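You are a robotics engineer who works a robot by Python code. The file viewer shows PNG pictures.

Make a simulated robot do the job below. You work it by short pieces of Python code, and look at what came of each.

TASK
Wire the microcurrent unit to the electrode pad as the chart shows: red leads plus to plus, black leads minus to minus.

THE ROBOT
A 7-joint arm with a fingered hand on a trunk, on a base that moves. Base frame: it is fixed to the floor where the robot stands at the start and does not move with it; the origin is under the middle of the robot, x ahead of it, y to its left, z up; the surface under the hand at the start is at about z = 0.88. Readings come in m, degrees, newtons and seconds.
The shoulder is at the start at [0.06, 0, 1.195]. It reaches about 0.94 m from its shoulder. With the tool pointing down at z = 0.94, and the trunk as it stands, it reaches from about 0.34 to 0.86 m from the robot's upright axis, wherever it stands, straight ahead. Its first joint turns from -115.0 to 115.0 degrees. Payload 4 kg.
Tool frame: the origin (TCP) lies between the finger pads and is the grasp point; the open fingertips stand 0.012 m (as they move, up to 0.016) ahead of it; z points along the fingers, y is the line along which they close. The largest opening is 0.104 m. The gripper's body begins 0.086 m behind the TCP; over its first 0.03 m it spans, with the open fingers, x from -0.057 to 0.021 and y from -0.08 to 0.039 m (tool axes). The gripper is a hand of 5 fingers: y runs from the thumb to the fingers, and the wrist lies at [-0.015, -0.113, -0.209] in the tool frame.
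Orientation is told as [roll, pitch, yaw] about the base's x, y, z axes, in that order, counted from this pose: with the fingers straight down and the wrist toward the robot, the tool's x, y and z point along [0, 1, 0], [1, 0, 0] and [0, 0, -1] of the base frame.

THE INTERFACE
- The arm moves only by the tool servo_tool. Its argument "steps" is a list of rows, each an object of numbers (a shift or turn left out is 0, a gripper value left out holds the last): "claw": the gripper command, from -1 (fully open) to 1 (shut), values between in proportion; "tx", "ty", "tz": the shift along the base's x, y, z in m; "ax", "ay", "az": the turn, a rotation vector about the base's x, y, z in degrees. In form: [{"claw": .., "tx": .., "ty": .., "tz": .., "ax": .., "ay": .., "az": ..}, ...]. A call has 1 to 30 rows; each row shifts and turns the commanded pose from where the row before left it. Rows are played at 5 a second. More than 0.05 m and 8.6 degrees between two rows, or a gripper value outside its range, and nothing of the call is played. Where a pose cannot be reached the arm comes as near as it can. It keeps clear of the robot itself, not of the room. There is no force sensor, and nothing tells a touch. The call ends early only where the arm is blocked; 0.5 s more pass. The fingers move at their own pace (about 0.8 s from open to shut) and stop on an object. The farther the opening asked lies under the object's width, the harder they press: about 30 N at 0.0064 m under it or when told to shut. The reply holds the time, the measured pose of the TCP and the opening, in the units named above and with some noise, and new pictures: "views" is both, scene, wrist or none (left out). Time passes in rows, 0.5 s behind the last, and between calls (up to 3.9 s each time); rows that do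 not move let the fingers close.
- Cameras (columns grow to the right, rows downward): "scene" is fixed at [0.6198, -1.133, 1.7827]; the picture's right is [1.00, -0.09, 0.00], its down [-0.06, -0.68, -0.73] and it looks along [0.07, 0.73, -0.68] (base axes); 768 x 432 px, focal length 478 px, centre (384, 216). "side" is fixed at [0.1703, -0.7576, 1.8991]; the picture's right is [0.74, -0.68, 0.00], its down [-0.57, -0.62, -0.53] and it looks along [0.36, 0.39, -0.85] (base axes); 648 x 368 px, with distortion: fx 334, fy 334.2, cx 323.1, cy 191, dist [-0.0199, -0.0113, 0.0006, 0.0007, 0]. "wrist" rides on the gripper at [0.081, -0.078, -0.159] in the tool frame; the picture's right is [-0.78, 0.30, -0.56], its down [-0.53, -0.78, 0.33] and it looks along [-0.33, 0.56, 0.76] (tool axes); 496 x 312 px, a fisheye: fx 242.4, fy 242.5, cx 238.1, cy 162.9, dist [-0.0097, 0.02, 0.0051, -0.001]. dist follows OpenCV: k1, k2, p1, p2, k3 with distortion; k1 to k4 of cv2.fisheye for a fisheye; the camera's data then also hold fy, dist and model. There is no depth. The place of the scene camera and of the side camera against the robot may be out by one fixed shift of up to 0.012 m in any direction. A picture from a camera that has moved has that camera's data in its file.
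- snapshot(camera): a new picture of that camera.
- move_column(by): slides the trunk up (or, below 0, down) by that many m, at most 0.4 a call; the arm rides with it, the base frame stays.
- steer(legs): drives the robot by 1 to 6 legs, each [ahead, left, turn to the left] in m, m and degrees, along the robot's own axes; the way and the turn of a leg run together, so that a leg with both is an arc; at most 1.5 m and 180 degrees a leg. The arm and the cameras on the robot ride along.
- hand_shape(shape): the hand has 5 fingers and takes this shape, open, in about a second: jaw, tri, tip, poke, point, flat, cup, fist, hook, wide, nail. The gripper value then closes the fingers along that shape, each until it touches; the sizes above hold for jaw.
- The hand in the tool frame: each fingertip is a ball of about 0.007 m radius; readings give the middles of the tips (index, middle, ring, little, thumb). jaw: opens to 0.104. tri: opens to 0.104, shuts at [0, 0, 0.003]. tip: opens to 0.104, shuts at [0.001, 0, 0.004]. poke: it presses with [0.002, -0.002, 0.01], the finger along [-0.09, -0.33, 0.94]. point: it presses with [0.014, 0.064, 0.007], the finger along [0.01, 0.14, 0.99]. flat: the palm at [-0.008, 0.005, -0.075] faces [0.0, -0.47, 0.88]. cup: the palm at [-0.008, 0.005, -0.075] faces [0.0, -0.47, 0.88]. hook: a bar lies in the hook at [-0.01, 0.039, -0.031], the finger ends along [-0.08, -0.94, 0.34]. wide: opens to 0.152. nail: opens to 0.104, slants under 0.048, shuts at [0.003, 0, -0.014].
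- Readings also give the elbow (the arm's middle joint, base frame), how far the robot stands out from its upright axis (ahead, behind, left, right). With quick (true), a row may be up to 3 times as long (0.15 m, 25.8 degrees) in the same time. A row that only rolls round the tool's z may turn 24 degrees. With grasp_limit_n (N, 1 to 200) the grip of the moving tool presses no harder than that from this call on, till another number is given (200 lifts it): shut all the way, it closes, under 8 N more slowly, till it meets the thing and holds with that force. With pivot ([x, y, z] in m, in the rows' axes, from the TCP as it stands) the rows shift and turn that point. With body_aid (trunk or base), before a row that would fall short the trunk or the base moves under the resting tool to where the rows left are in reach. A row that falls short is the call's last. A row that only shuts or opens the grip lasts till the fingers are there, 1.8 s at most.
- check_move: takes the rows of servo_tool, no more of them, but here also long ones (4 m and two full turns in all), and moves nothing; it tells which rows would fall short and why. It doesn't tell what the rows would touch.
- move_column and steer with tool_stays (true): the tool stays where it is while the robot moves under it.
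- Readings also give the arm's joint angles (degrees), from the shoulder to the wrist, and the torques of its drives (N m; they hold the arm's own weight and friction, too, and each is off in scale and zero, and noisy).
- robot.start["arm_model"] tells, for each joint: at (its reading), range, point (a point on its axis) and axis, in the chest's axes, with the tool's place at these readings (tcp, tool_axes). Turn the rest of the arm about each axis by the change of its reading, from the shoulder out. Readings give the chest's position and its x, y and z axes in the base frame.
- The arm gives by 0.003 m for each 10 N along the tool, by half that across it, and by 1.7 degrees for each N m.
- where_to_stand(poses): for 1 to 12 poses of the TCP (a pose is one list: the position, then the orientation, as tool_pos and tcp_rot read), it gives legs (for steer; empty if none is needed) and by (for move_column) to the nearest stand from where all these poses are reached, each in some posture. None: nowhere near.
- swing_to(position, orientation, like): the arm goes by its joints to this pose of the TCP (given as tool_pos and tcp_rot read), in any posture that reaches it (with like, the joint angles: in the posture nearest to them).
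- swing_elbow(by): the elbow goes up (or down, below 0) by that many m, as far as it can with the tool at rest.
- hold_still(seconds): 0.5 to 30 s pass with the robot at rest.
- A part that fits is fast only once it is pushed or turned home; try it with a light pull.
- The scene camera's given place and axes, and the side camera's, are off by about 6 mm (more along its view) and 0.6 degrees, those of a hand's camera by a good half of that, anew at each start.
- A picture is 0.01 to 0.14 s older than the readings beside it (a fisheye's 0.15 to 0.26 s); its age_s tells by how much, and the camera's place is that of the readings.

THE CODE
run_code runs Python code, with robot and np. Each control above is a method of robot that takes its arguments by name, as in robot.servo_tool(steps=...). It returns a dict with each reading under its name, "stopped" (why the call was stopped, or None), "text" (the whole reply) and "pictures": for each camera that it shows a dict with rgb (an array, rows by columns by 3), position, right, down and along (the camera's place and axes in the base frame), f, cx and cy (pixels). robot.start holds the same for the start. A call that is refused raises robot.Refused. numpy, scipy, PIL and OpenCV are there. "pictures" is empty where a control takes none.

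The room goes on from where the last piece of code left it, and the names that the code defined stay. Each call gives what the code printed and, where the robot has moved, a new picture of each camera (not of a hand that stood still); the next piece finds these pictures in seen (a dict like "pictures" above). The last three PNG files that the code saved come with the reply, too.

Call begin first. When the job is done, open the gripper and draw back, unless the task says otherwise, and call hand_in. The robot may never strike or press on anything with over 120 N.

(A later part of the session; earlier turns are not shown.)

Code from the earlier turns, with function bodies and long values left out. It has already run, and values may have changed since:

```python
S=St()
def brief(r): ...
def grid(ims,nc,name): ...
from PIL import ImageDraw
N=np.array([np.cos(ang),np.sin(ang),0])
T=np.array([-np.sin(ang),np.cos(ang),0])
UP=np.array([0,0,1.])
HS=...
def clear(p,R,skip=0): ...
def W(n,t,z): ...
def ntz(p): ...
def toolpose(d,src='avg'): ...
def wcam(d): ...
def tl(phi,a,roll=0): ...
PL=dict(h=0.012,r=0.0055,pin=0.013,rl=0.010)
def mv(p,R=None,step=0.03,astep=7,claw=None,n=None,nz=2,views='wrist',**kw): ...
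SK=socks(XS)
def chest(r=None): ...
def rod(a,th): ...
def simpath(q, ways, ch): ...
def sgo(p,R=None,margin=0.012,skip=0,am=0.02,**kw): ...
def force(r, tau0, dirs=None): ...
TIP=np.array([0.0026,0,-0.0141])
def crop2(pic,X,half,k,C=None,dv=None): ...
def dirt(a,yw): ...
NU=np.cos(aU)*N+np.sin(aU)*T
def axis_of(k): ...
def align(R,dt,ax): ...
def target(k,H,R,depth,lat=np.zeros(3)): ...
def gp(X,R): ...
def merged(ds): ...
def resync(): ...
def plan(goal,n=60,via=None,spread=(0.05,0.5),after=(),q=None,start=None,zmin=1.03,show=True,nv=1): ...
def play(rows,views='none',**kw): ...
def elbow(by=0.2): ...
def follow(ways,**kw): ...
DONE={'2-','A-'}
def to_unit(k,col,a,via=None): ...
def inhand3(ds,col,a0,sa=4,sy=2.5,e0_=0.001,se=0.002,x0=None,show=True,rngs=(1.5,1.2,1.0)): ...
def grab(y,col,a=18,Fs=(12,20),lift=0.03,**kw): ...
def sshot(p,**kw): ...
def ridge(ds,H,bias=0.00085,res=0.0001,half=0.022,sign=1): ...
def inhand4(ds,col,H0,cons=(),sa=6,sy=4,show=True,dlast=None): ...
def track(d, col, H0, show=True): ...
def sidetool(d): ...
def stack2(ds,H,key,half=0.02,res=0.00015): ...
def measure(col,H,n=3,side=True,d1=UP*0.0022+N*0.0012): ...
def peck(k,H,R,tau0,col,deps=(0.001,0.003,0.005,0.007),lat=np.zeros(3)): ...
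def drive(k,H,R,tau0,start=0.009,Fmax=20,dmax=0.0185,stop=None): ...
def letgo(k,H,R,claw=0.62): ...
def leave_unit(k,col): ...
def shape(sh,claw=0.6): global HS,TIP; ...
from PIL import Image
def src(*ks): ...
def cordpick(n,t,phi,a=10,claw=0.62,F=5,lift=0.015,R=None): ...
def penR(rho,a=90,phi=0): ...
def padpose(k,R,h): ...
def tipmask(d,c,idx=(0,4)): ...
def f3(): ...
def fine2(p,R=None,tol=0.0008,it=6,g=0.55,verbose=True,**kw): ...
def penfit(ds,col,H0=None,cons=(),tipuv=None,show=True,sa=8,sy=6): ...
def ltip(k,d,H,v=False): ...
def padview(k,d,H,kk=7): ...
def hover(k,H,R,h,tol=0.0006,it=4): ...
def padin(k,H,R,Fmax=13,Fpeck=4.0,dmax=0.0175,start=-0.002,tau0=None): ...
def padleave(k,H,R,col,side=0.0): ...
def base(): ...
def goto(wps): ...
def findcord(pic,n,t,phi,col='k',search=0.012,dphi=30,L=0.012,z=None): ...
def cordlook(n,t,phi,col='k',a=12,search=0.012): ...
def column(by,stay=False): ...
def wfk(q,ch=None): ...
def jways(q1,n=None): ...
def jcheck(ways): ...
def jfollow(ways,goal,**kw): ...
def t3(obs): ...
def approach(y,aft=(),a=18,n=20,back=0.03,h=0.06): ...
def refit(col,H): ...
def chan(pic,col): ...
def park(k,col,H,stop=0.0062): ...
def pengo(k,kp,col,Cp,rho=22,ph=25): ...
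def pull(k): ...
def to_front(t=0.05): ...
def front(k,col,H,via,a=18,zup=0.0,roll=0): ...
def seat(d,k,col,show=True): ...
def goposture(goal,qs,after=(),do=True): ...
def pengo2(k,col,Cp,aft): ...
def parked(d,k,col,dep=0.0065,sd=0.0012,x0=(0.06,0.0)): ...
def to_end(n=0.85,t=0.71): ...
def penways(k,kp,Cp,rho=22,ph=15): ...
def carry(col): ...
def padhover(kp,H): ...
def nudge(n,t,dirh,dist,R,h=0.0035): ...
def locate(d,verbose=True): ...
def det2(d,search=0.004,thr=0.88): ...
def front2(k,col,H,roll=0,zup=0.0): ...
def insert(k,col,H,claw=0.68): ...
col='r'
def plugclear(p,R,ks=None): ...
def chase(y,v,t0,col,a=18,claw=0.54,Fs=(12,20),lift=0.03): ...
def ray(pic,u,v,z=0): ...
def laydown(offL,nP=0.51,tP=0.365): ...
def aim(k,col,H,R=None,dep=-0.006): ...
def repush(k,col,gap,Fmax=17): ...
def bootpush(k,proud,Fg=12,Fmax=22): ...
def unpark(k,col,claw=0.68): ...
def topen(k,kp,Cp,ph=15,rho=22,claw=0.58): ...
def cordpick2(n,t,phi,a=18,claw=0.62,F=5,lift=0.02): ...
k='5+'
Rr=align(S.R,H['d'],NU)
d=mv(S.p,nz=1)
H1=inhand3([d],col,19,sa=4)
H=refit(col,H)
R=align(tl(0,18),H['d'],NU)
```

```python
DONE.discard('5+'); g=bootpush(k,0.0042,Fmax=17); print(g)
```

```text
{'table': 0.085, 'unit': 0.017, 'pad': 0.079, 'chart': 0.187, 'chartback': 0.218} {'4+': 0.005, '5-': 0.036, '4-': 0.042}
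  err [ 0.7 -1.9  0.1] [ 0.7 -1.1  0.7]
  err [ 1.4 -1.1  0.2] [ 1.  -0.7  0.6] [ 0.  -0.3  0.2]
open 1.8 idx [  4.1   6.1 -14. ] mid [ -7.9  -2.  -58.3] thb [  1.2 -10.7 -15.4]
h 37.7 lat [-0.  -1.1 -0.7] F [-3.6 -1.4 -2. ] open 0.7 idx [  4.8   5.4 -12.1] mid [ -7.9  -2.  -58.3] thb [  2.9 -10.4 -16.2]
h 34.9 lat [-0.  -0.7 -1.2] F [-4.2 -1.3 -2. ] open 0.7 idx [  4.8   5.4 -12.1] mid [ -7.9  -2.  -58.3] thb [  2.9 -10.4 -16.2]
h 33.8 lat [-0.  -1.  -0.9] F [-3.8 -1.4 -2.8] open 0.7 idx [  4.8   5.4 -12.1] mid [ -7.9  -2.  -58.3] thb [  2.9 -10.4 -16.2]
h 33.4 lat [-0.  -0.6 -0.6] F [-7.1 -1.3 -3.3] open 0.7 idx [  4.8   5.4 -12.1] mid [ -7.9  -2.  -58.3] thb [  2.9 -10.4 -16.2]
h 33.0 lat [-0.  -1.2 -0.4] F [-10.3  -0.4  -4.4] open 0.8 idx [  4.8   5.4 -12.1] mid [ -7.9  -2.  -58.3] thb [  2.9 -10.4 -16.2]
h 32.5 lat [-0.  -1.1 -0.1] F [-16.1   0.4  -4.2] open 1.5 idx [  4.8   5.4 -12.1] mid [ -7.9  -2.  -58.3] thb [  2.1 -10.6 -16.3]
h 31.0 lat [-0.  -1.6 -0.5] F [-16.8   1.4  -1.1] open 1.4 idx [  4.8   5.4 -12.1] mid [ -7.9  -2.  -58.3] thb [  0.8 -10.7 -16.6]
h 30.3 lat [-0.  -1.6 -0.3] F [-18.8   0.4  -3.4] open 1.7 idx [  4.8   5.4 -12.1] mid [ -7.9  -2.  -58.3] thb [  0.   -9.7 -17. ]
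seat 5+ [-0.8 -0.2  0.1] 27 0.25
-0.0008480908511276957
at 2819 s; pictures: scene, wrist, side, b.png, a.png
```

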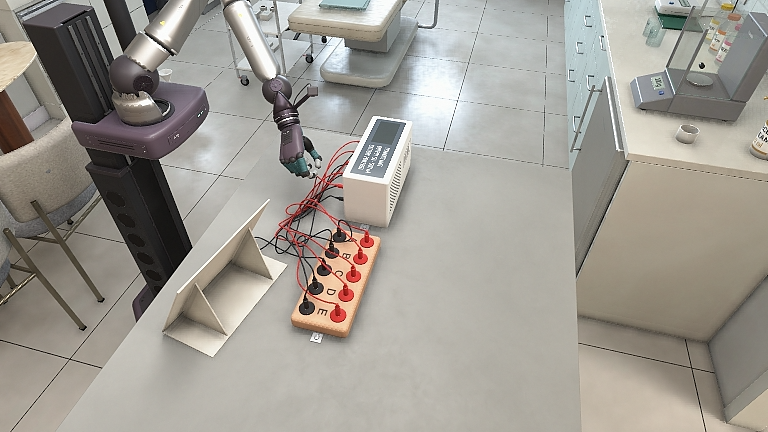

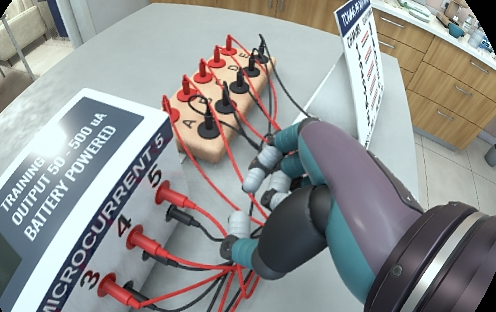

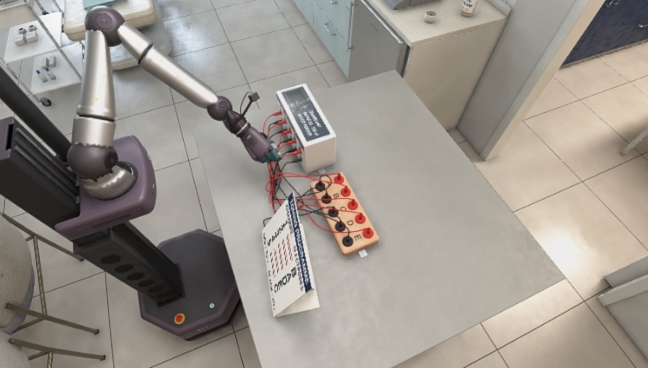

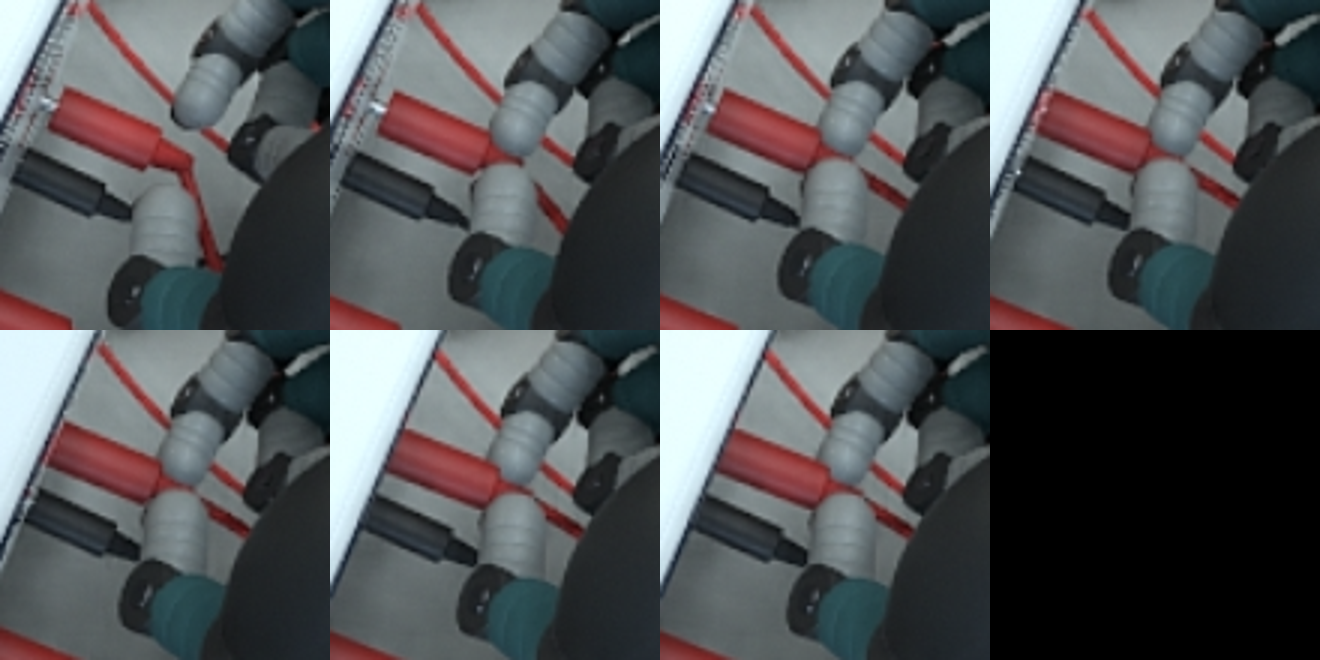

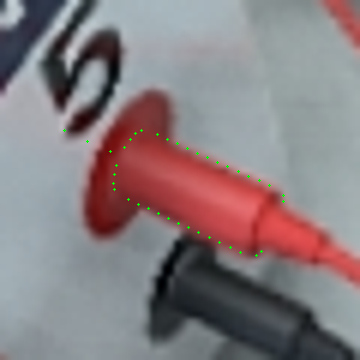

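```python
DONE.add('5+'); S.bias=np.zeros(3); S.off=np.zeros(3)
sgo(S.p+UP*0.02,margin=0.003); ims=[]; R=tl(5,33); p5=S.p.copy()
for kk in '54321':
    p=p5+T*(ntz(SK[kk+'+'])[1]-ntz(SK['5+'])[1]); sgo(p,R,margin=0.003,step=0.02); d=mv(S.p,nz=1)
    for s_,c_ in (('+','r'),('-','v')):
        g=seat(d,kk+s_,c_); im=crop2(wcam(d),SK[kk+s_]-NU*0.012,24,5); ImageDraw.Draw(im).text((4,4),kk+s_,fill=(255,255,0)); ims.append(im)
grid(ims[0::2][::-1]+ims[1::2][::-1],5,'a.png'); brief(S.last)
```

```text
seat 5+ [-0.2 -0.3  0.1] 25 0.26
seat 5- [-1.1 -1.1  0.1] 35 0.29
seat 4+ [ 0.5  0.  -0. ] 24 0.33
seat 4- [-0.5 -0.1 -0.1] 33 0.22
seat 3+ [-0.1  0.5 -0. ] 25 0.31
seat 3- [-1.   0.5  0.1] 34 0.2
seat 2+ [-0.   0.6 -0.1] 26 0.37
seat 2- [-1.2  0.5  0.3] 36 0.3
seat 1+ [0.2 0.8 0.4] 29 0.35
seat 1- [-2.   0.5 -0.2] 36 0.19
t 2827.4 pos [0.6069 0.0539 1.0215] rot [33.1, -0.4, -104.2] open 0.017 q [-78.4, 58.5, -58.2, 98.7, -2.6, 38.5, 137.2] stop None
at 2827 s; pictures: scene, wrist, side, a.png
```

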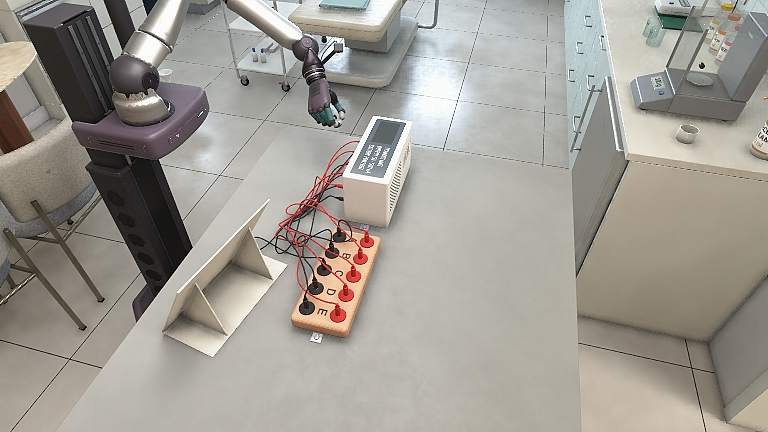

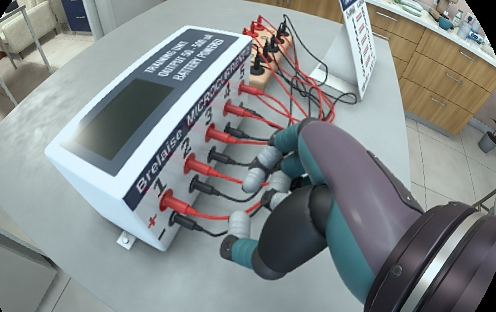

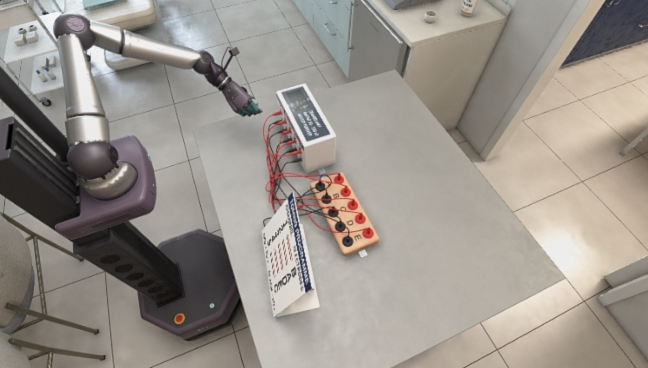

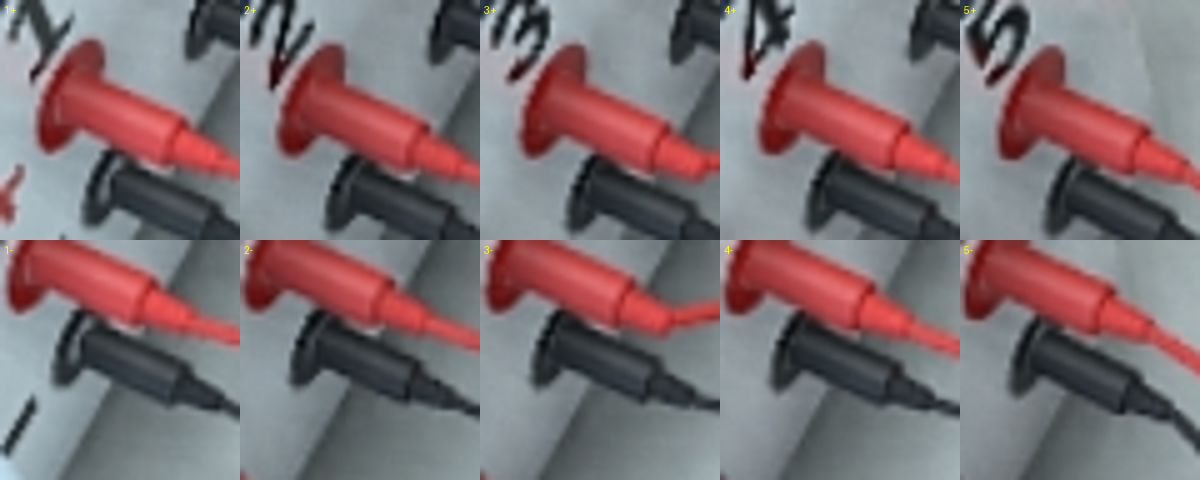

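```python
ims=[]; R=tl(0,22)
for kk in '12':
    p=gp(SK[kk+'-']-N*0.055+UP*0.075+T*0.0,R)[0]; sgo(p,R,margin=0.003,step=0.015); d=fine2(p,R,it=3,verbose=False); ds=[d]+[mv(S.p,nz=0) for i in range(2)]
    for d_ in ds: g=seat(d_,kk+'-','v')
    dm=merged(ds); im=crop2(wcam(dm),SK[kk+'-']-NU*0.012,24,11); im=Image.fromarray((255*(np.array(im)/255.)**0.7).astype(np.uint8)); ImageDraw.Draw(im).text((4,4),kk+'-',fill=(255,255,0)); ims.append(im); print(plugclear(S.p,S.R))
grid(ims,2,'a.png'); S.off=np.zeros(3)
```

```text
seat 1- [-2.  -0.6 -0.9] 36 0.47
seat 1- [-1.9 -0.1 -0.8] 36 0.44
seat 1- [-2.1 -0.3 -0.9] 36 0.48
{'1+': 0.024, '2+': 0.029, '1-': 0.064}
seat 2- [-0.3  1.6 -0.1] 36 0.14
seat 2- [-0.9  0.7 -0.1] 36 0.14
seat 2- [-0.9  0.5 -0.1] 36 0.23
{'2+': 0.024, '3+': 0.029, '1+': 0.03}
at 2834 s; pictures: scene, wrist, side, a.png
```

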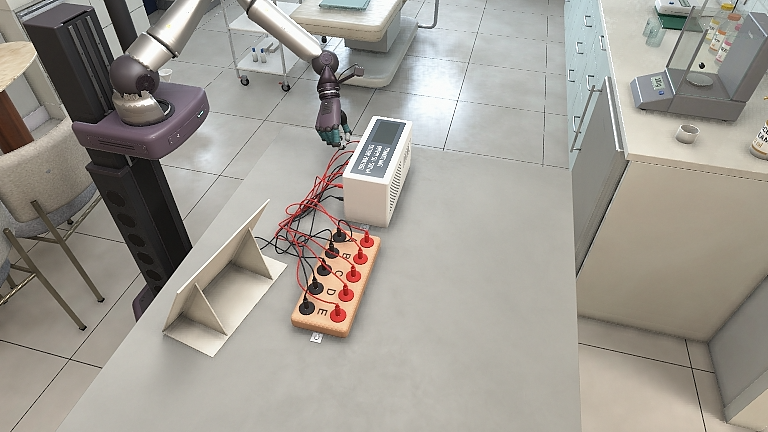

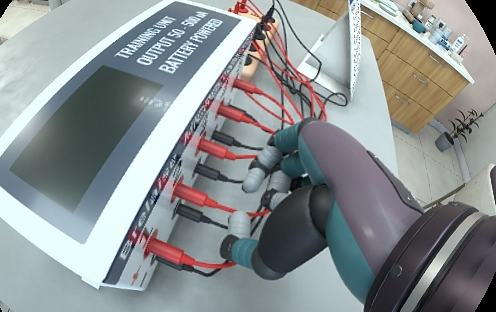

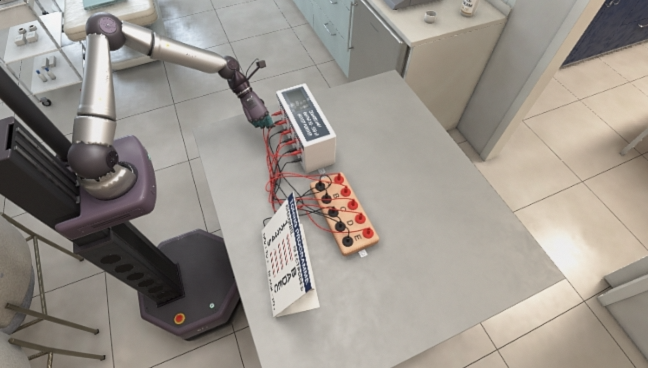

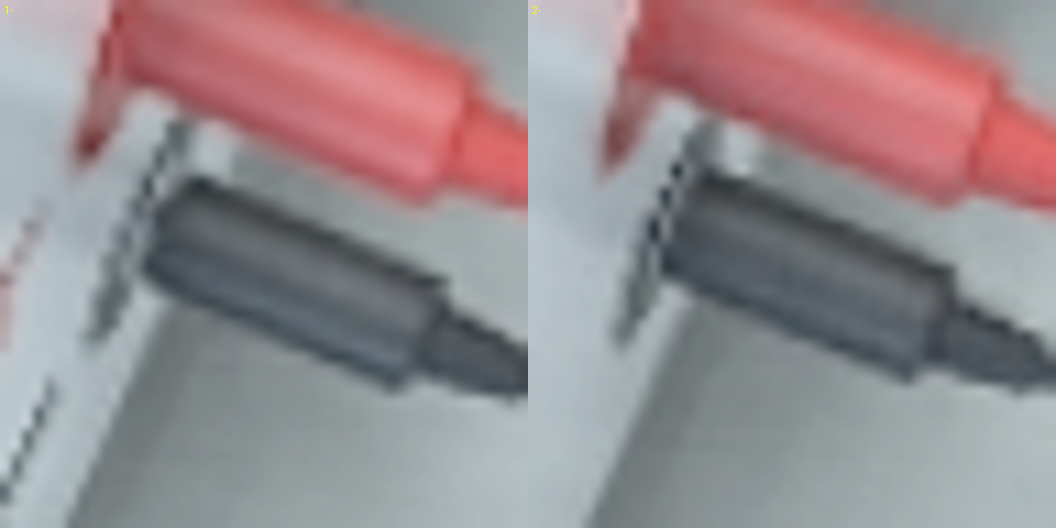

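```python
print(ntz(SK['1-']),ntz(SK['1+']))
for a in (12,18,25,32):
  for roll in (-15,0,15):
    R=rod(NU,np.radians(roll))@align(tl(0,a),dirt(a,0),NU); Hb=TIP+np.array([0,-0.0015,0])+dirt(a+90,0)*0.001; G=SK['1-']-NU*0.031-R@Hb
    print(a,roll,clear(G,R,skip=2),plugclear(G,R,['1+','2+','2-']))
```

```text
[0.6342 0.2529 0.9225] [0.6342 0.2529 0.9684]
12 -15 {'table': 0.031, 'unit': 0.02, 'pad': 0.268, 'chart': 0.39, 'chartback': 0.429} {'1+': -0.001, '2+': -0.001, '2-': 0.011}
12 0 {'table': 0.039, 'unit': 0.02, 'pad': 0.257, 'chart': 0.382, 'chartback': 0.42} {'1+': -0.004, '2+': -0.002, '2-': 0.002}
12 15 {'table': 0.031, 'unit': 0.02, 'pad': 0.25, 'chart': 0.373, 'chartback': 0.414} {'2+': -0.007, '2-': -0.002, '1+': -0.0}
18 -15 {'table': 0.03, 'unit': 0.022, 'pad': 0.268, 'chart': 0.389, 'chartback': 0.429} {'2+': -0.001, '1+': 0.002, '2-': 0.011}
18 0 {'table': 0.039, 'unit': 0.022, 'pad': 0.257, 'chart': 0.381, 'chartback': 0.42} {'2+': -0.002, '1+': -0.0, '2-': 0.002}
18 15 {'table': 0.031, 'unit': 0.022, 'pad': 0.25, 'chart': 0.372, 'chartback': 0.414} {'2+': -0.007, '2-': -0.002, '1+': 0.003}
25 -15 {'table': 0.03, 'unit': 0.023, 'pad': 0.268, 'chart': 0.388, 'chartback': 0.428} {'2+': -0.001, '1+': 0.006, '2-': 0.011}
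25 0 {'table': 0.039, 'unit': 0.023, 'pad': 0.257, 'chart': 0.38, 'chartback': 0.419} {'2+': -0.002, '2-': 0.002, '1+': 0.004}
25 15 {'table': 0.031, 'unit': 0.023, 'pad': 0.25, 'chart': 0.372, 'chartback': 0.413} {'2+': -0.005, '2-': -0.002, '1+': 0.005}
32 -15 {'table': 0.029, 'unit': 0.024, 'pad': 0.268, 'chart': 0.387, 'chartback': 0.427} {'2+': -0.001, '1+': 0.011, '2-': 0.011}
32 0 {'table': 0.038, 'unit': 0.024, 'pad': 0.258, 'chart': 0.379, 'chartback': 0.418} {'2+': 0.001, '2-': 0.002, '1+': 0.009}
32 15 {'table': 0.03, 'unit': 0.024, 'pad': 0.251, 'chart': 0.371, 'chartback': 0.413} {'2-': -0.002, '2+': -0.001, '1+': 0.008}
at 2834 s; pictures: none, as the robot has not moved
```

```python
q0=np.array(S.last['joint angles'])
for a in (35,42,50,58):
  for roll in (-35,-25,-15,-5):
    R=rod(NU,np.radians(roll))@align(tl(0,a),dirt(a,0),NU); Hb=TIP+np.array([0,-0.0015,0])+dirt(a+90,0)*0.001; G=SK['1-']-NU*0.031-R@Hb
    qe,mg,cl,we=simpath(q0,[(S.p,S.R),(G+UP*0.08-N*0.04,R),(G,R)],chest()); c=clear(G,R,skip=2)
    print(a,roll,c['table'],c['unit'],plugclear(G,R,['1+','2+','2-']),qe.round(),round(mg),cl,round(we,4),ntz(-R[:,2]).round(2))
```

```text
35 -35 0.018 0.025 {'1+': 0.001, '2+': 0.014, '2-': 0.024} [-71.  95. -59.  65. -10.  66. 147.] 25 0.053 0.0 [-0.57  0.47  0.67]
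35 -25 0.023 0.025 {'1+': 0.005, '2+': 0.005, '2-': 0.018} [-71.  90. -58.  71.  -6.  58. 148.] 24 0.083 0.0 [-0.57  0.35  0.74]
35 -15 0.029 0.025 {'2+': -0.001, '2-': 0.011, '1+': 0.012} [-70.  85. -56.  76.  -2.  51. 148.] 24 0.11 0.0 [-0.57  0.21  0.79]
35 -5 0.035 0.025 {'2+': -0.0, '2-': 0.005, '1+': 0.012} [-69.  79. -54.  81.   2.  43. 146.] 26 0.134 0.0 [-0.57  0.07  0.82]
42 -35 0.017 0.026 {'1+': 0.004, '2+': 0.013, '2-': 0.024} [-74.  98. -62.  69.  -9.  61. 153.] 19 0.04 0.0 [-0.67  0.43  0.61]
42 -25 0.023 0.026 {'2+': 0.006, '1+': 0.008, '2-': 0.018} [-74.  93. -61.  74.  -5.  53. 154.] 18 0.068 0.0 [-0.67  0.32  0.67]
42 -15 0.029 0.026 {'2+': 0.001, '2-': 0.011, '1+': 0.014} [-74.  89. -59.  79.  -2.  46. 154.] 18 0.094 0.0 [-0.67  0.19  0.72]
42 -5 0.03 0.026 {'2+': 0.002, '2-': 0.005, '1+': 0.017} [-73.  83. -57.  83.   2.  38. 153.] 19 0.118 0.0 [-0.67  0.07  0.74]
50 -35 0.017 0.027 {'1+': 0.009, '2+': 0.013, '2-': 0.024} [-78. 103. -66.  73.  -8.  55. 159.] 13 0.022 0.0 [-0.77  0.37  0.53]
50 -25 0.022 0.027 {'2+': 0.006, '1+': 0.013, '2-': 0.017} [-78.  99. -65.  77.  -3.  49. 160.] 12 0.049 0.0 [-0.77  0.27  0.58]
50 -15 0.026 0.027 {'2+': 0.003, '2-': 0.011, '1+': 0.018} [-78.  94. -63.  81.   1.  42. 161.] 11 0.074 0.0 [-0.77  0.17  0.62]
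50 -5 0.022 0.027 {'2-': 0.004, '2+': 0.005, '1+': 0.023} [-77.  90. -62.  85.   5.  35. 160.] 12 0.097 0.0 [-0.77  0.06  0.64]
58 -35 -0.0 0.028 {'1+': 0.013, '2+': 0.013, '2-': 0.022} [-82. 110. -70.  75.  -4.  51. 164.] 8 0.003 0.0 [-0.85  0.31  0.43]
58 -25 0.021 0.028 {'2+': 0.008, '1+': 0.017, '2-': 0.017} [-82. 106. -70.  78.   1.  46. 165.] 7 0.028 0.0 [-0.85  0.23  0.48]
58 -15 0.019 0.028 {'2+': 0.006, '2-': 0.01, '1+': 0.022} [-82. 102. -68.  82.   6.  40. 166.] 6 0.051 0.0 [-0.85  0.14  0.51]
58 -5 0.014 0.028 {'2-': 0.004, '2+': 0.009, '1+': 0.028} [-82.  98. -67.  86.  10.  33. 166.] 6 0.073 0.0 [-0.85  0.05  0.53]
at 2834 s; pictures: none, as the robot has not moved
```

```python
a=42; Rb=rod(NU,np.radians(-27))@align(tl(0,a),dirt(a,0),NU); Hb=TIP+np.array([0,-0.0015,0])+dirt(a+90,0)*0.001; G=SK['1-']-NU*0.0345-Rb@Hb
for nm,dv_ in (('up',UP),('up-back',UP*0.8-N*0.6),('z',-Rb[:,2]),('up-t',UP*0.9+T*0.3-N*0.3),('back',-N*0.9+UP*0.43)):
    print(nm,[min(plugclear(G+dv_*s,Rb,['1+','2+','2-']).values()) for s in np.arange(0,0.09,0.01)])
```

```text
up [0.008, 0.01, 0.008, 0.005, 0.004, 0.001, 0.003, 0.009, 0.017]
up-back [0.008, 0.012, 0.011, 0.013, 0.014, 0.019, 0.024, 0.029, 0.036]
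z [0.008, 0.015, 0.012, 0.011, 0.013, 0.017, 0.024, 0.032, 0.04]
up-t [0.008, 0.013, 0.008, 0.0, -0.003, 0.001, 0.009, 0.018, 0.028]
back [0.008, 0.014, 0.017, 0.021, 0.028, 0.034, 0.042, 0.049, 0.058]
at 2834 s; pictures: none, as the robot has not moved
```

```python
k='1-'; sgo(S.p+UP*0.04-N*0.05,margin=0.003); goto([(-0.005,0.17,0)]); print(ntz(S.p)); uin=UP*0.8-N*0.6; S.off=np.zeros(3)
ways=plan((G+uin*0.10,Rb),n=12,after=[(G,Rb)],zmin=1.02,spread=(0.02,0.2)); follow(ways,claw=0.62,grasp_limit_n=200)
sgo(G+uin*0.05,Rb,margin=0.003,step=0.015); d=fine2(G+uin*0.025,Rb,it=3,step=0.01); tau0=np.array(S.last['joint torques']); i0=crop2(wcam(d),SK[k]-NU*0.03,45,5,SK[k]-NU*(PL['h']+0.0015),NU)
d=fine2(G,Rb,it=4,step=0.006); print(ntz(force(S.last,tau0)).round(1)); brief(S.last)
grid([i0,crop2(wcam(d),SK[k]-NU*0.03,45,5,SK[k]-NU*(PL['h']+0.0015),NU)],2,'a.png')
```

```text
steer None [-0.005  0.173 -0.1  ]
[0.5302 0.3037 1.024 ]
  26 [-74.  98. -65.  87.  -1.  38. 151.] margin 21 clear 0.063 err 0.0000 elbow -0.05 L 1.3
  24 [-73.  96. -62.  87.  -6.  38. 154.] margin 18 clear 0.063 err 0.0000 elbow -0.03 L 0.9
  24 [-73.  95. -62.  87.  -7.  38. 155.] margin 17 clear 0.063 err 0.0000 elbow -0.03 L 0.9
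t 2840.5 pos [0.5963 0.0519 0.994 ] rot [41.8, -27.3, -109.5] open 0.0188 q [-84.2, 86.5, -67.1, 103.9, -4.4, 36.1, 146.8] stop None
  err [-0.5 -0.5  0.1]
  err [-0.8 -0.3  0.9] [-0.9 -0.5  1. ] [ 1.1 -0.6  0.5] [-0.1 -0.  -1.2]
[-0.  -0.6 -1. ]
t 2846.4 pos [0.6544 0.0316 0.9135] rot [41.7, -27.3, -109.4] open 0.0189 q [-73.7, 97.3, -64.5, 87.6, -1.5, 38.4, 150.5] stop None
at 2846 s; pictures: scene, wrist, side, a.png
```

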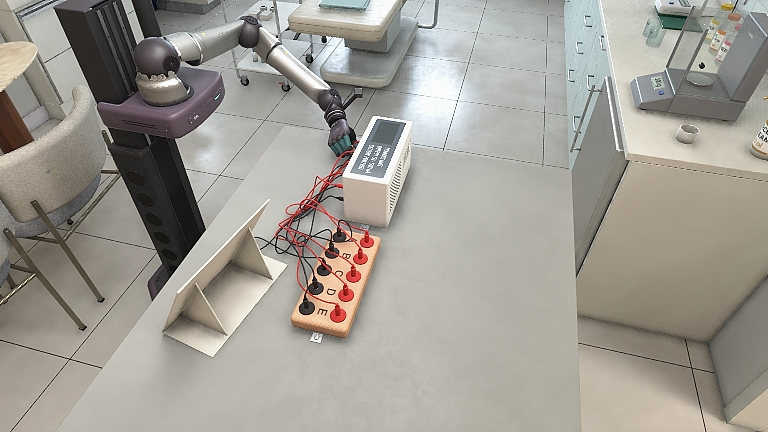

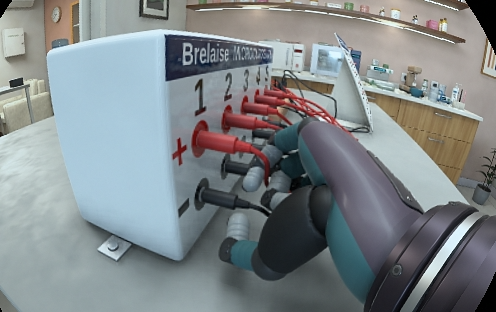

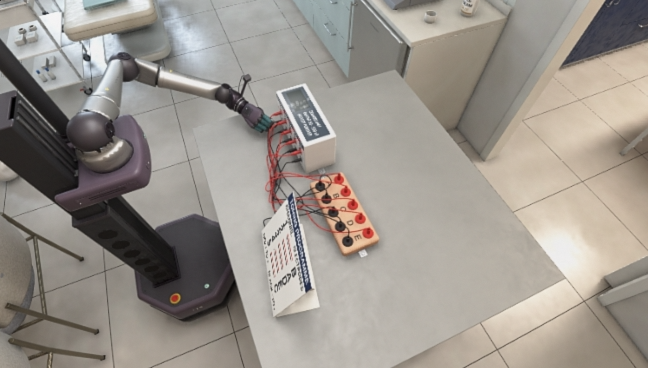

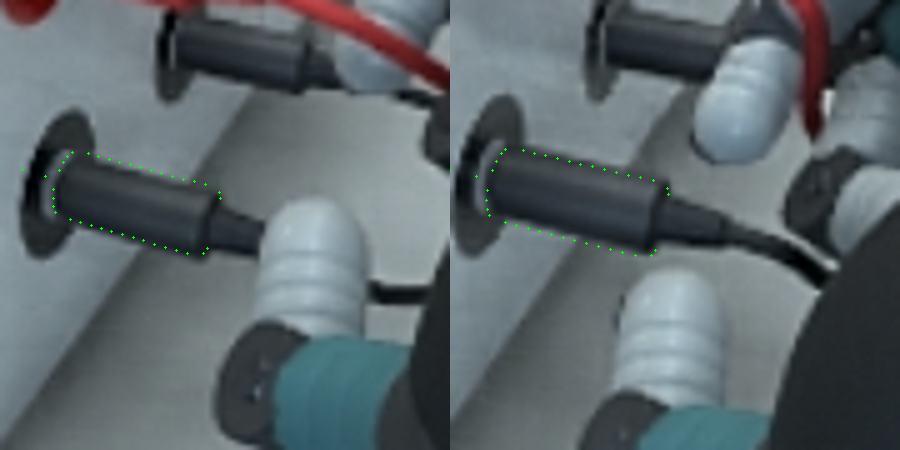

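```python
ims=[]; cv=lambda d:crop2(wcam(d),SK[k]-NU*0.018,32,5)
play([dict(claw=1.0)],grasp_limit_n=5); play([dict(claw=1.0)]*2,grasp_limit_n=10); d=mv(S.p+NU*0.0005); tau0=np.array(S.last['joint torques']); ims.append(cv(d)); print(f3())
for i in range(9):
    d=mv(S.p+NU*0.0015,nz=1); F=force(S.last,tau0); p,Rm=toolpose(d); e=p+Rm@Hb-SK[k]; f=-F@NU
    print('h %.1f'%(-e@NU*1e3),'lat',(ntz(e-NU*(e@NU))*1e3).round(1),'F',ntz(F).round(1),f3()); ims.append(cv(d))
    if f>12 or -e@NU<0.028 or np.linalg.norm(F+NU*f)>7: break
grid(ims[-8:],4,'a.png')
```

```text
open 2.4 idx [  5.5   7.8 -11.8] mid [ -8.6  -1.9 -59.4] thb [  2.6 -12.3 -15.4]
h 33.5 lat [-0.  -0.4  2. ] F [-3.4  1.4  0.4] open 2.2 idx [  5.5   7.8 -11.8] mid [ -8.6  -1.9 -59.4] thb [  1.8 -12.6 -15. ]
h 33.8 lat [-0.  -0.8  1.7] F [-5.3  1.5  0.7] open 2.1 idx [  5.5   7.8 -11.8] mid [ -8.6  -1.9 -59.4] thb [  1.8 -12.6 -15. ]
h 33.2 lat [-0.  -0.5  2. ] F [-5.6  1.3 -0. ] open 2.1 idx [  5.5   7.8 -11.8] mid [ -8.6  -1.9 -59.4] thb [  1.8 -12.6 -15. ]
h 31.4 lat [-0.  -0.3  1.4] F [-7.1  0.6  0.6] open 2.9 idx [  4.5   6.6 -12.3] mid [ -8.6  -1.9 -59.4] thb [  0.3 -12.8 -15.2]
h 30.2 lat [-0. -1.  1.] F [-8.8  0.6  0.4] open 2.7 idx [  5.1   7.4 -12.4] mid [ -8.6  -1.9 -59.4] thb [  0.3 -12.8 -15.2]
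h 29.2 lat [-0.  -0.5  1.4] F [-8.8  0.2 -0.7] open 2.7 idx [  5.1   7.4 -12.4] mid [ -8.6  -1.9 -59.4] thb [  0.3 -12.8 -15.2]
h 28.2 lat [-0.  -0.6  2.1] F [-11.3   1.7  -0.5] open 2.8 idx [  5.3   8.3 -13. ] mid [ -8.6  -1.9 -59.4] thb [  0.1 -13.5 -15.8]
h 28.0 lat [-0.  -0.5  2.1] F [-10.4   1.5  -1.1] open 2.8 idx [  5.3   8.3 -13. ] mid [ -8.6  -1.9 -59.4] thb [  0.1 -13.5 -15.8]
at 2854 s; pictures: scene, wrist, side, a.png
```

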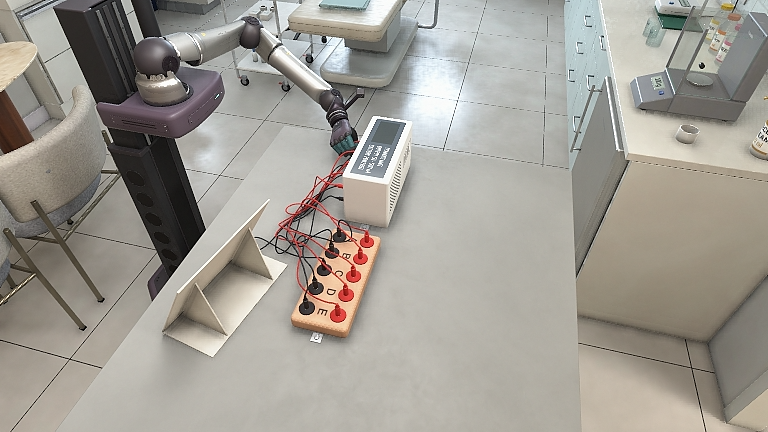

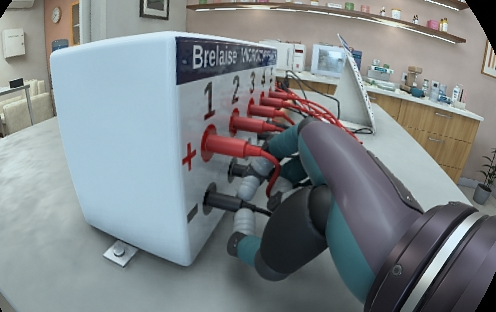

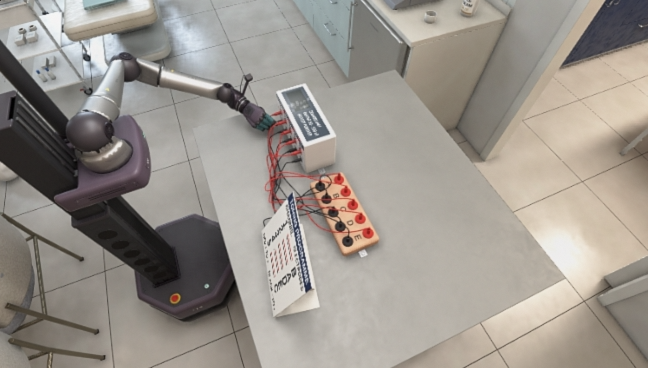

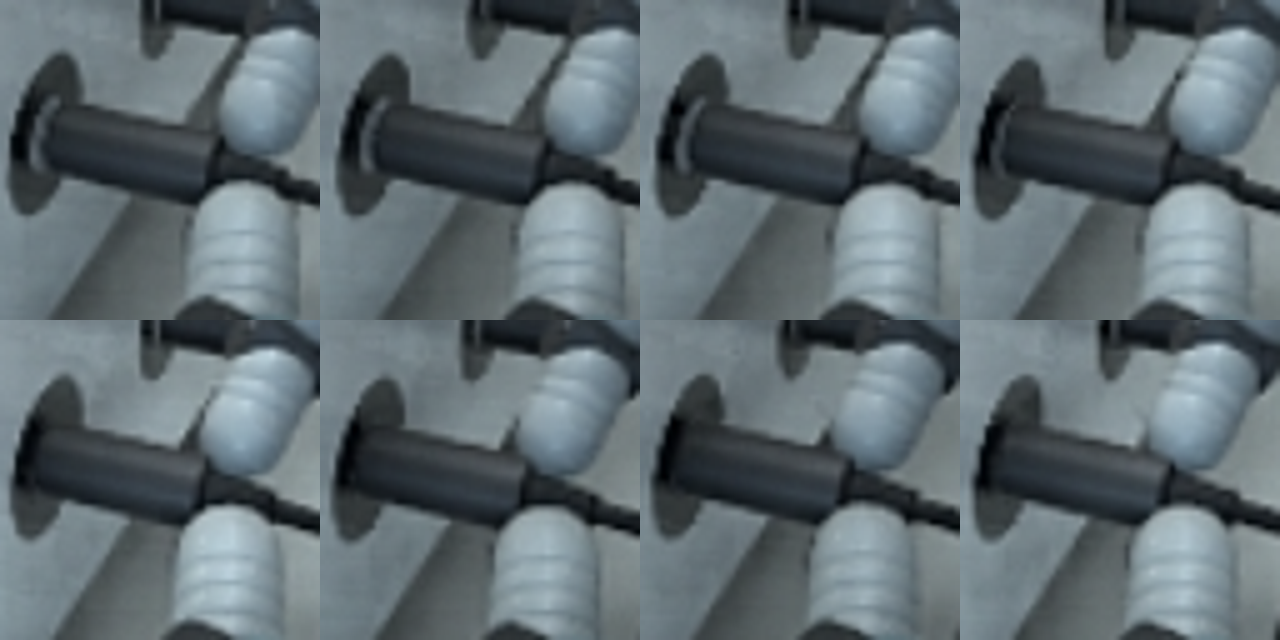

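```python
mv(S.p-NU*0.002,nz=0,views='none'); play([dict(claw=0.64)],grasp_limit_n=200); d=mv(G+S.off,step=0.004,nz=1); ims=[cv(d)]; seat(d,k,'v')
tau0=np.array(S.last['joint torques'])
d=mv(G+S.off+uin*0.025,step=0.008,nz=1); ims.append(cv(d)); print(ntz(force(S.last,tau0)).round(1)); seat(d,k,'v'); seat(d,'2-','v')
d=mv(G+S.off+uin*0.06,step=0.012,nz=1); ims.append(cv(d)); print(ntz(force(S.last,tau0)).round(1)); seat(d,k,'v'); seat(d,'2-','v')
d=mv(G+S.off+uin*0.10,step=0.015,nz=1); grid(ims,3,'a.png')
```

```text
seat 1- [ 3.3 -1.   0.3] 20 0.3
[-1.9  1.6  0.4]
seat 1- [ 3.1  0.3 -0.1] 28 0.28
seat 2- [ 2.8  0.2 -0.1] 22 0.4
[-1.   0.2 -0.1]
seat 1- [ 0.2  0.8 -0.2] 25 0.19
seat 2- [-1.1 -0.1  1.9] 30 0.84
at 2861 s; pictures: scene, wrist, side, a.png
```

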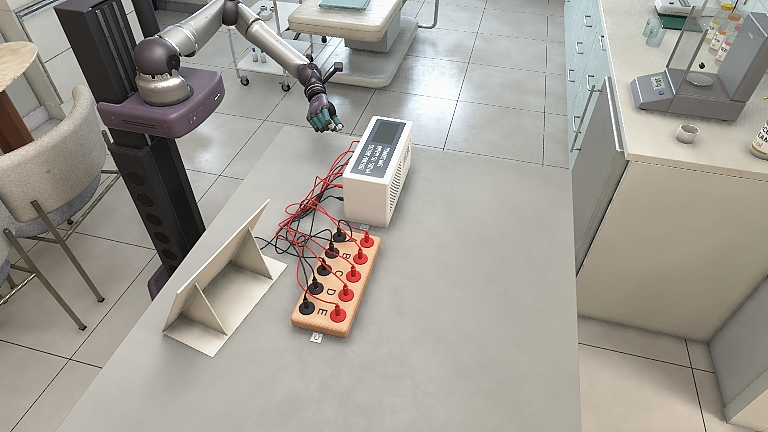

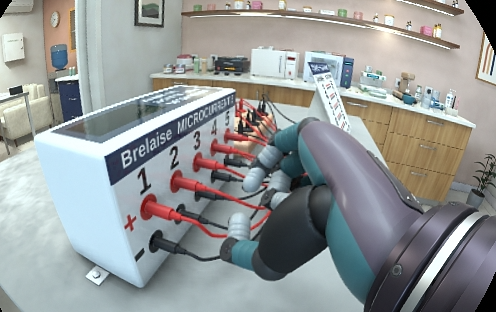

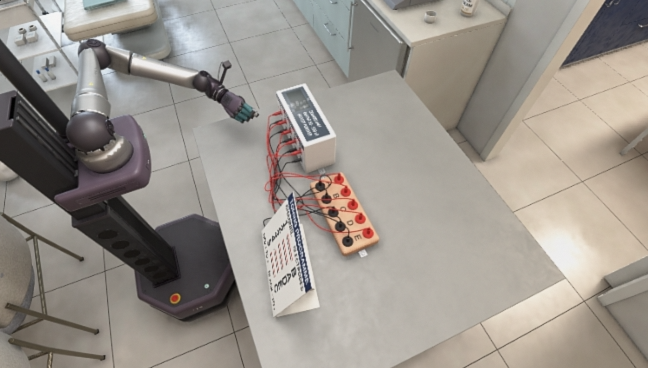

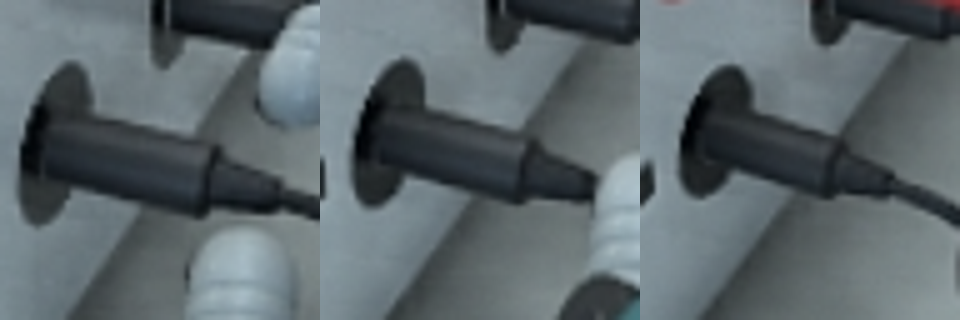

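```python
sgo(W(0.53,0.26,1.04),tl(5,33),margin=0.003); goto([(-0.005,0.12,0)]); elbow(0.1)
def gam(im,g=0.65): return Image.fromarray((255*(np.array(im)/255.)**g).astype(np.uint8))
rows={'+':[],'-':[]}; R=tl(0,27); S.off=np.zeros(3); gaps={}
for kk in '12345':
    p=gp(SK[kk+'-']-N*0.066+UP*0.085,R)[0]; sgo(p+S.off,R,margin=0.003,step=0.015); d=fine2(p,R,it=3,verbose=False); ds=[d]+[mv(S.p,nz=0) for i in range(2)]; dm=merged(ds)
    for s_,c_ in (('+','r'),('-','v')):
        gaps[kk+s_]=np.round([1e3*seat(d_,kk+s_,c_,show=False) for d_ in ds],1)
        im=gam(crop2(wcam(dm),SK[kk+s_]-NU*0.004,14,10)); ImageDraw.Draw(im).text((4,4),kk+s_,fill=(255,255,0)); rows[s_].append(im)
grid(rows['+']+rows['-'],5,'a.png'); print(gaps); S.off=np.zeros(3)
```

```text
steer None [-0.002  0.118 -0.3  ]
elbow [0.2547, 0.2054, 1.4752] [-54.6, 34.6, -30.8, 113.0, -53.2, 38.7, 169.7] None
{'1+': array([-1.2, -0.8, -0.7]), '1-': array([-4.7,  0.7,  0.9]), '2+': array([ 0.8, -0.1, -0.3]), '2-': array([-0.2, -0.7, -0.8]), '3+': array([-0.1,  0.1,  0.1]), '3-': array([-0.3, -0.2, -0.2]), '4+': array([-0.4,  0.5,  0.5]), '4-': array([-0.6, -0.1, -0. ]), '5+': array([0.4, 0.4, 0.4]), '5-': array([ 0.3, -0.2, -0.1])}
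at 2885 s; pictures: scene, wrist, side, a.png
```

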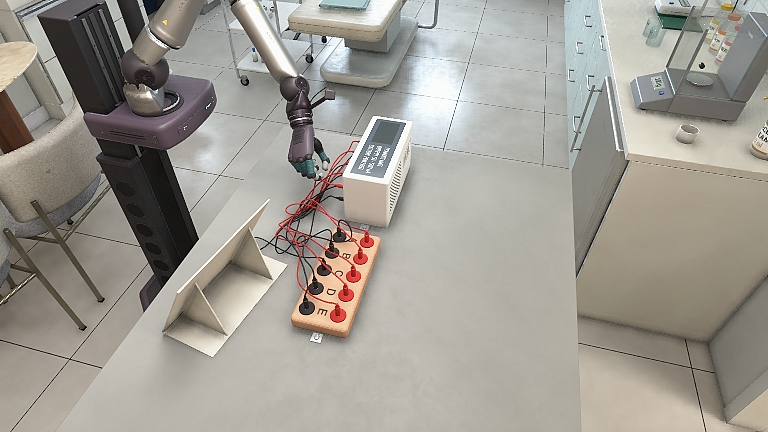

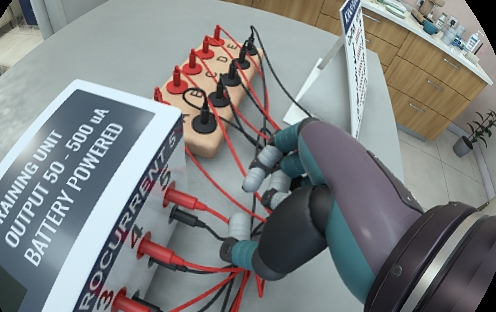

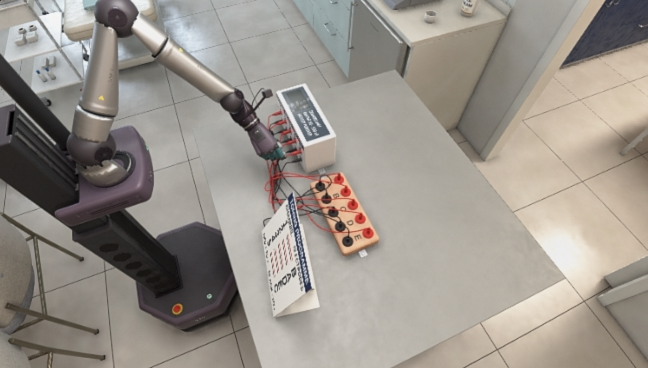

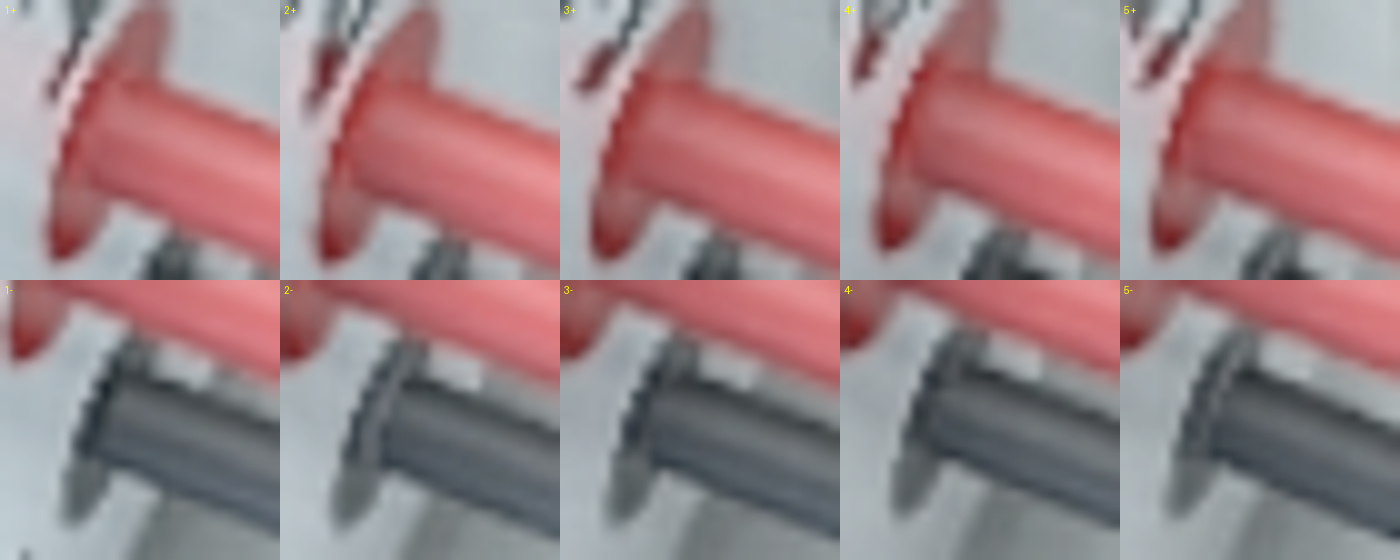

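```python
def pclear2(p,R,ks):
    Pp=p+HS[:,:3]@R.T; o={}
    for kk in ks:
        ax=axis_of(kk); v=Pp-SK[kk]; s=-(v@ax); r=np.linalg.norm(v+np.outer(s,ax),axis=1)
        d1=np.hypot(np.maximum(s-0.0252,0),np.maximum(r-0.0058,0)); d2=np.hypot(np.maximum(s-0.0355,0),np.maximum(r-0.003,0)); dd=np.minimum(d1,d2)-HS[:,3]; o[kk]=(round(float(dd.min()),4),int(dd.argmin()))
    return dict(sorted(o.items(),key=lambda kv:kv[1])[:3])
UK=[a_+b_ for a_ in '12345' for b_ in '+-']
for k in ('2-','5-'):
    out=[]
    for a in (30,36,42,48,54):
        for roll in (-24,-18,-12,-6,0,6,12,18):
            R=rod(NU,np.radians(roll))@align(tl(0,a),dirt(a,0),NU); Hb=TIP+np.array([0,-0.0015,0])+dirt(a+90,0)*0.001; G=SK[k]-NU*0.030-R@Hb
            pc=pclear2(G,R,[x for x in UK if x!=k]); out.append((min(v[0] for v in pc.values()),a,roll,pc,clear(G,R,skip=2)['table']))
    for o in sorted(out,key=lambda o:-o[0])[:6]: print(k,o)
```

```text
2- (0.0063, 54, -6, {'1-': (0.0063, 6), '3-': (0.0078, 2), '3+': (0.0105, 3)}, 0.018)
2- (0.0062, 48, -6, {'1-': (0.0062, 6), '3-': (0.0076, 2), '3+': (0.0078, 3)}, 0.024)
2- (0.0059, 54, -12, {'1-': (0.0059, 7), '3+': (0.0087, 3), '3-': (0.0109, 2)}, 0.021)
2- (0.0053, 42, -6, {'3+': (0.0053, 3), '1-': (0.0062, 6), '3-': (0.0074, 2)}, 0.03)
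2- (0.005, 48, -12, {'1-': (0.005, 7), '3+': (0.0063, 3), '3-': (0.0108, 2)}, 0.027)
2- (0.005, 48, 0, {'3-': (0.005, 2), '1-': (0.0074, 6), '3+': (0.0109, 3)}, 0.022)
5- (0.0128, 54, 18, {'4+': (0.0128, 7), '4-': (0.0142, 6), '5+': (0.0234, 7)}, 0.009)
5- (0.0114, 54, 12, {'4-': (0.0114, 6), '4+': (0.0131, 7), '5+': (0.0267, 8)}, 0.011)
5- (0.0108, 48, 18, {'4+': (0.0108, 7), '4-': (0.0145, 6), '5+': (0.0203, 8)}, 0.015)
5- (0.0107, 48, 12, {'4+': (0.0107, 7), '4-': (0.0118, 6), '5+': (0.023, 8)}, 0.017)
5- (0.0093, 48, 6, {'4-': (0.0093, 6), '4+': (0.0117, 7), '5+': (0.026, 8)}, 0.019)
5- (0.009, 42, 18, {'4+': (0.009, 7), '4-': (0.0148, 6), '5+': (0.0165, 8)}, 0.021)
at 2885 s; pictures: none, as the robot has not moved
```

```python
def bootgo(k,a,roll,proud=0.001,claw=0.66):
    R=rod(NU,np.radians(roll))@align(tl(0,a),dirt(a,0),NU); Hb=TIP+np.array([0,-0.0015,0])+dirt(a+90,0)*0.001; G=SK[k]-NU*(0.033+proud)-R@Hb; uin=UP*0.8-N*0.6; S.off=np.zeros(3)
    print('way',[min(v[0] for v in pclear2(G+uin*s,R,[x for x in UK if x!=k]).values()) for s in np.arange(0,0.08,0.01)])
    ways=plan((G+uin*0.11,R),n=12,after=[(G,R)],zmin=1.02,spread=(0.02,0.2)); follow(ways,claw=claw,grasp_limit_n=200)
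    sgo(G+uin*0.07,R,margin=0.003,step=0.015); d=mv(G+uin*0.05,step=0.01,nz=1); tau0=np.array(S.last['joint torques']); d=fine2(G+uin*0.022,R,it=3,step=0.008); print(ntz(force(S.last,tau0)).round(1))
    i0=crop2(wcam(d),SK[k]-NU*0.03,45,5,SK[k]-NU*(PL['h']+proud),NU); d=fine2(G,R,it=3,step=0.005); print(ntz(force(S.last,tau0)).round(1)); brief(S.last)
    grid([i0,crop2(wcam(d),SK[k]-NU*0.03,45,5,SK[k]-NU*(PL['h']+proud),NU)],2,'a.png'); S.boot=(k,G,R,Hb,uin); return d
def bootpress(Fmax=11):
    k,G,R,Hb,uin=S.boot; cv=lambda d:crop2(wcam(d),SK[k]-NU*0.018,32,5); ims=[]
    play([dict(claw=1.0)],grasp_limit_n=5); play([dict(claw=1.0)]*2,grasp_limit_n=10); d=mv(S.p+NU*0.0005); tau0=np.array(S.last['joint torques']); ims.append(cv(d)); print(f3())
    for i in range(9):
        d=mv(S.p+NU*0.0015,nz=1); F=force(S.last,tau0); p,Rm=toolpose(d); e=p+Rm@Hb-SK[k]; f=-F@NU
        print('h %.1f'%(-e@NU*1e3),'lat',(ntz(e-NU*(e@NU))*1e3).round(1),'F',ntz(F).round(1),f3()); ims.append(cv(d))
        if f>Fmax or -e@NU<0.028 or np.linalg.norm(F+NU*f)>7: break
    grid(ims[-8:],4,'b.png')
    mv(S.p-NU*0.002,nz=0,views='none'); play([dict(claw=0.66)],grasp_limit_n=200); d=mv(G+S.off,step=0.004,nz=1); ims=[cv(d)]; tau0=np.array(S.last['joint torques'])
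    for s in (0.025,0.055,0.085):
        d=mv(G+S.off+uin*s,step=0.008,nz=1); ims.append(cv(d)); F=ntz(force(S.last,tau0)); print(F.round(1))
        if np.linalg.norm(F)>7: print('resisted'); break
    grid(ims,4,'a.png')
sgo(S.p+UP*0.03-N*0.03,margin=0.003); goto([(-0.005,0.13,0)]); d=bootgo('2-',45,-6)
```

```text
steer None [-0.007  0.133  0.   ]
way [0.0068, 0.0103, 0.0153, 0.0157, 0.0196, 0.0247, 0.0297, 0.0362]
  19 [-67.  82. -56.  97. -10.  20. 163.] margin 9 clear 0.108 err 0.0001 elbow 0.05 L 1.8
  14 [-65.  80. -53.  97. -22.  21. 172.] margin 0 clear 0.108 err 0.0002 elbow 0.06 L 0.9
  14 [-65.  80. -53.  97. -22.  21. 172.] margin 0 clear 0.108 err 0.0001 elbow 0.06 L 1.0
t 2890.6 pos [0.5776 0.0083 0.9986] rot [44.9, -6.1, -109.1] open 0.0183 q [-79.7, 71.2, -63.9, 113.2, -5.6, 19.3, 152.5] stop None
  err [-0.  -1.5 -0.2] [-0.1 -1.2  0.6] [-0.  -0.8  0.5]
[ 0.7 -0.4 -1.7]
  err [-0.1 -0.6 -0.6] [-0.6 -0.5  0.4] [-0.6 -0.4  0.4]
[ 0.7 -0.2 -1.5]
t 2897.9 pos [ 0.6399 -0.0139  0.9112] rot [45.2, -6.1, -108.9] open 0.0175 q [-69.0, 85.3, -59.6, 97.1, 2.1, 19.4, 152.4] stop None
at 2898 s; pictures: scene, wrist, side, a.png
```

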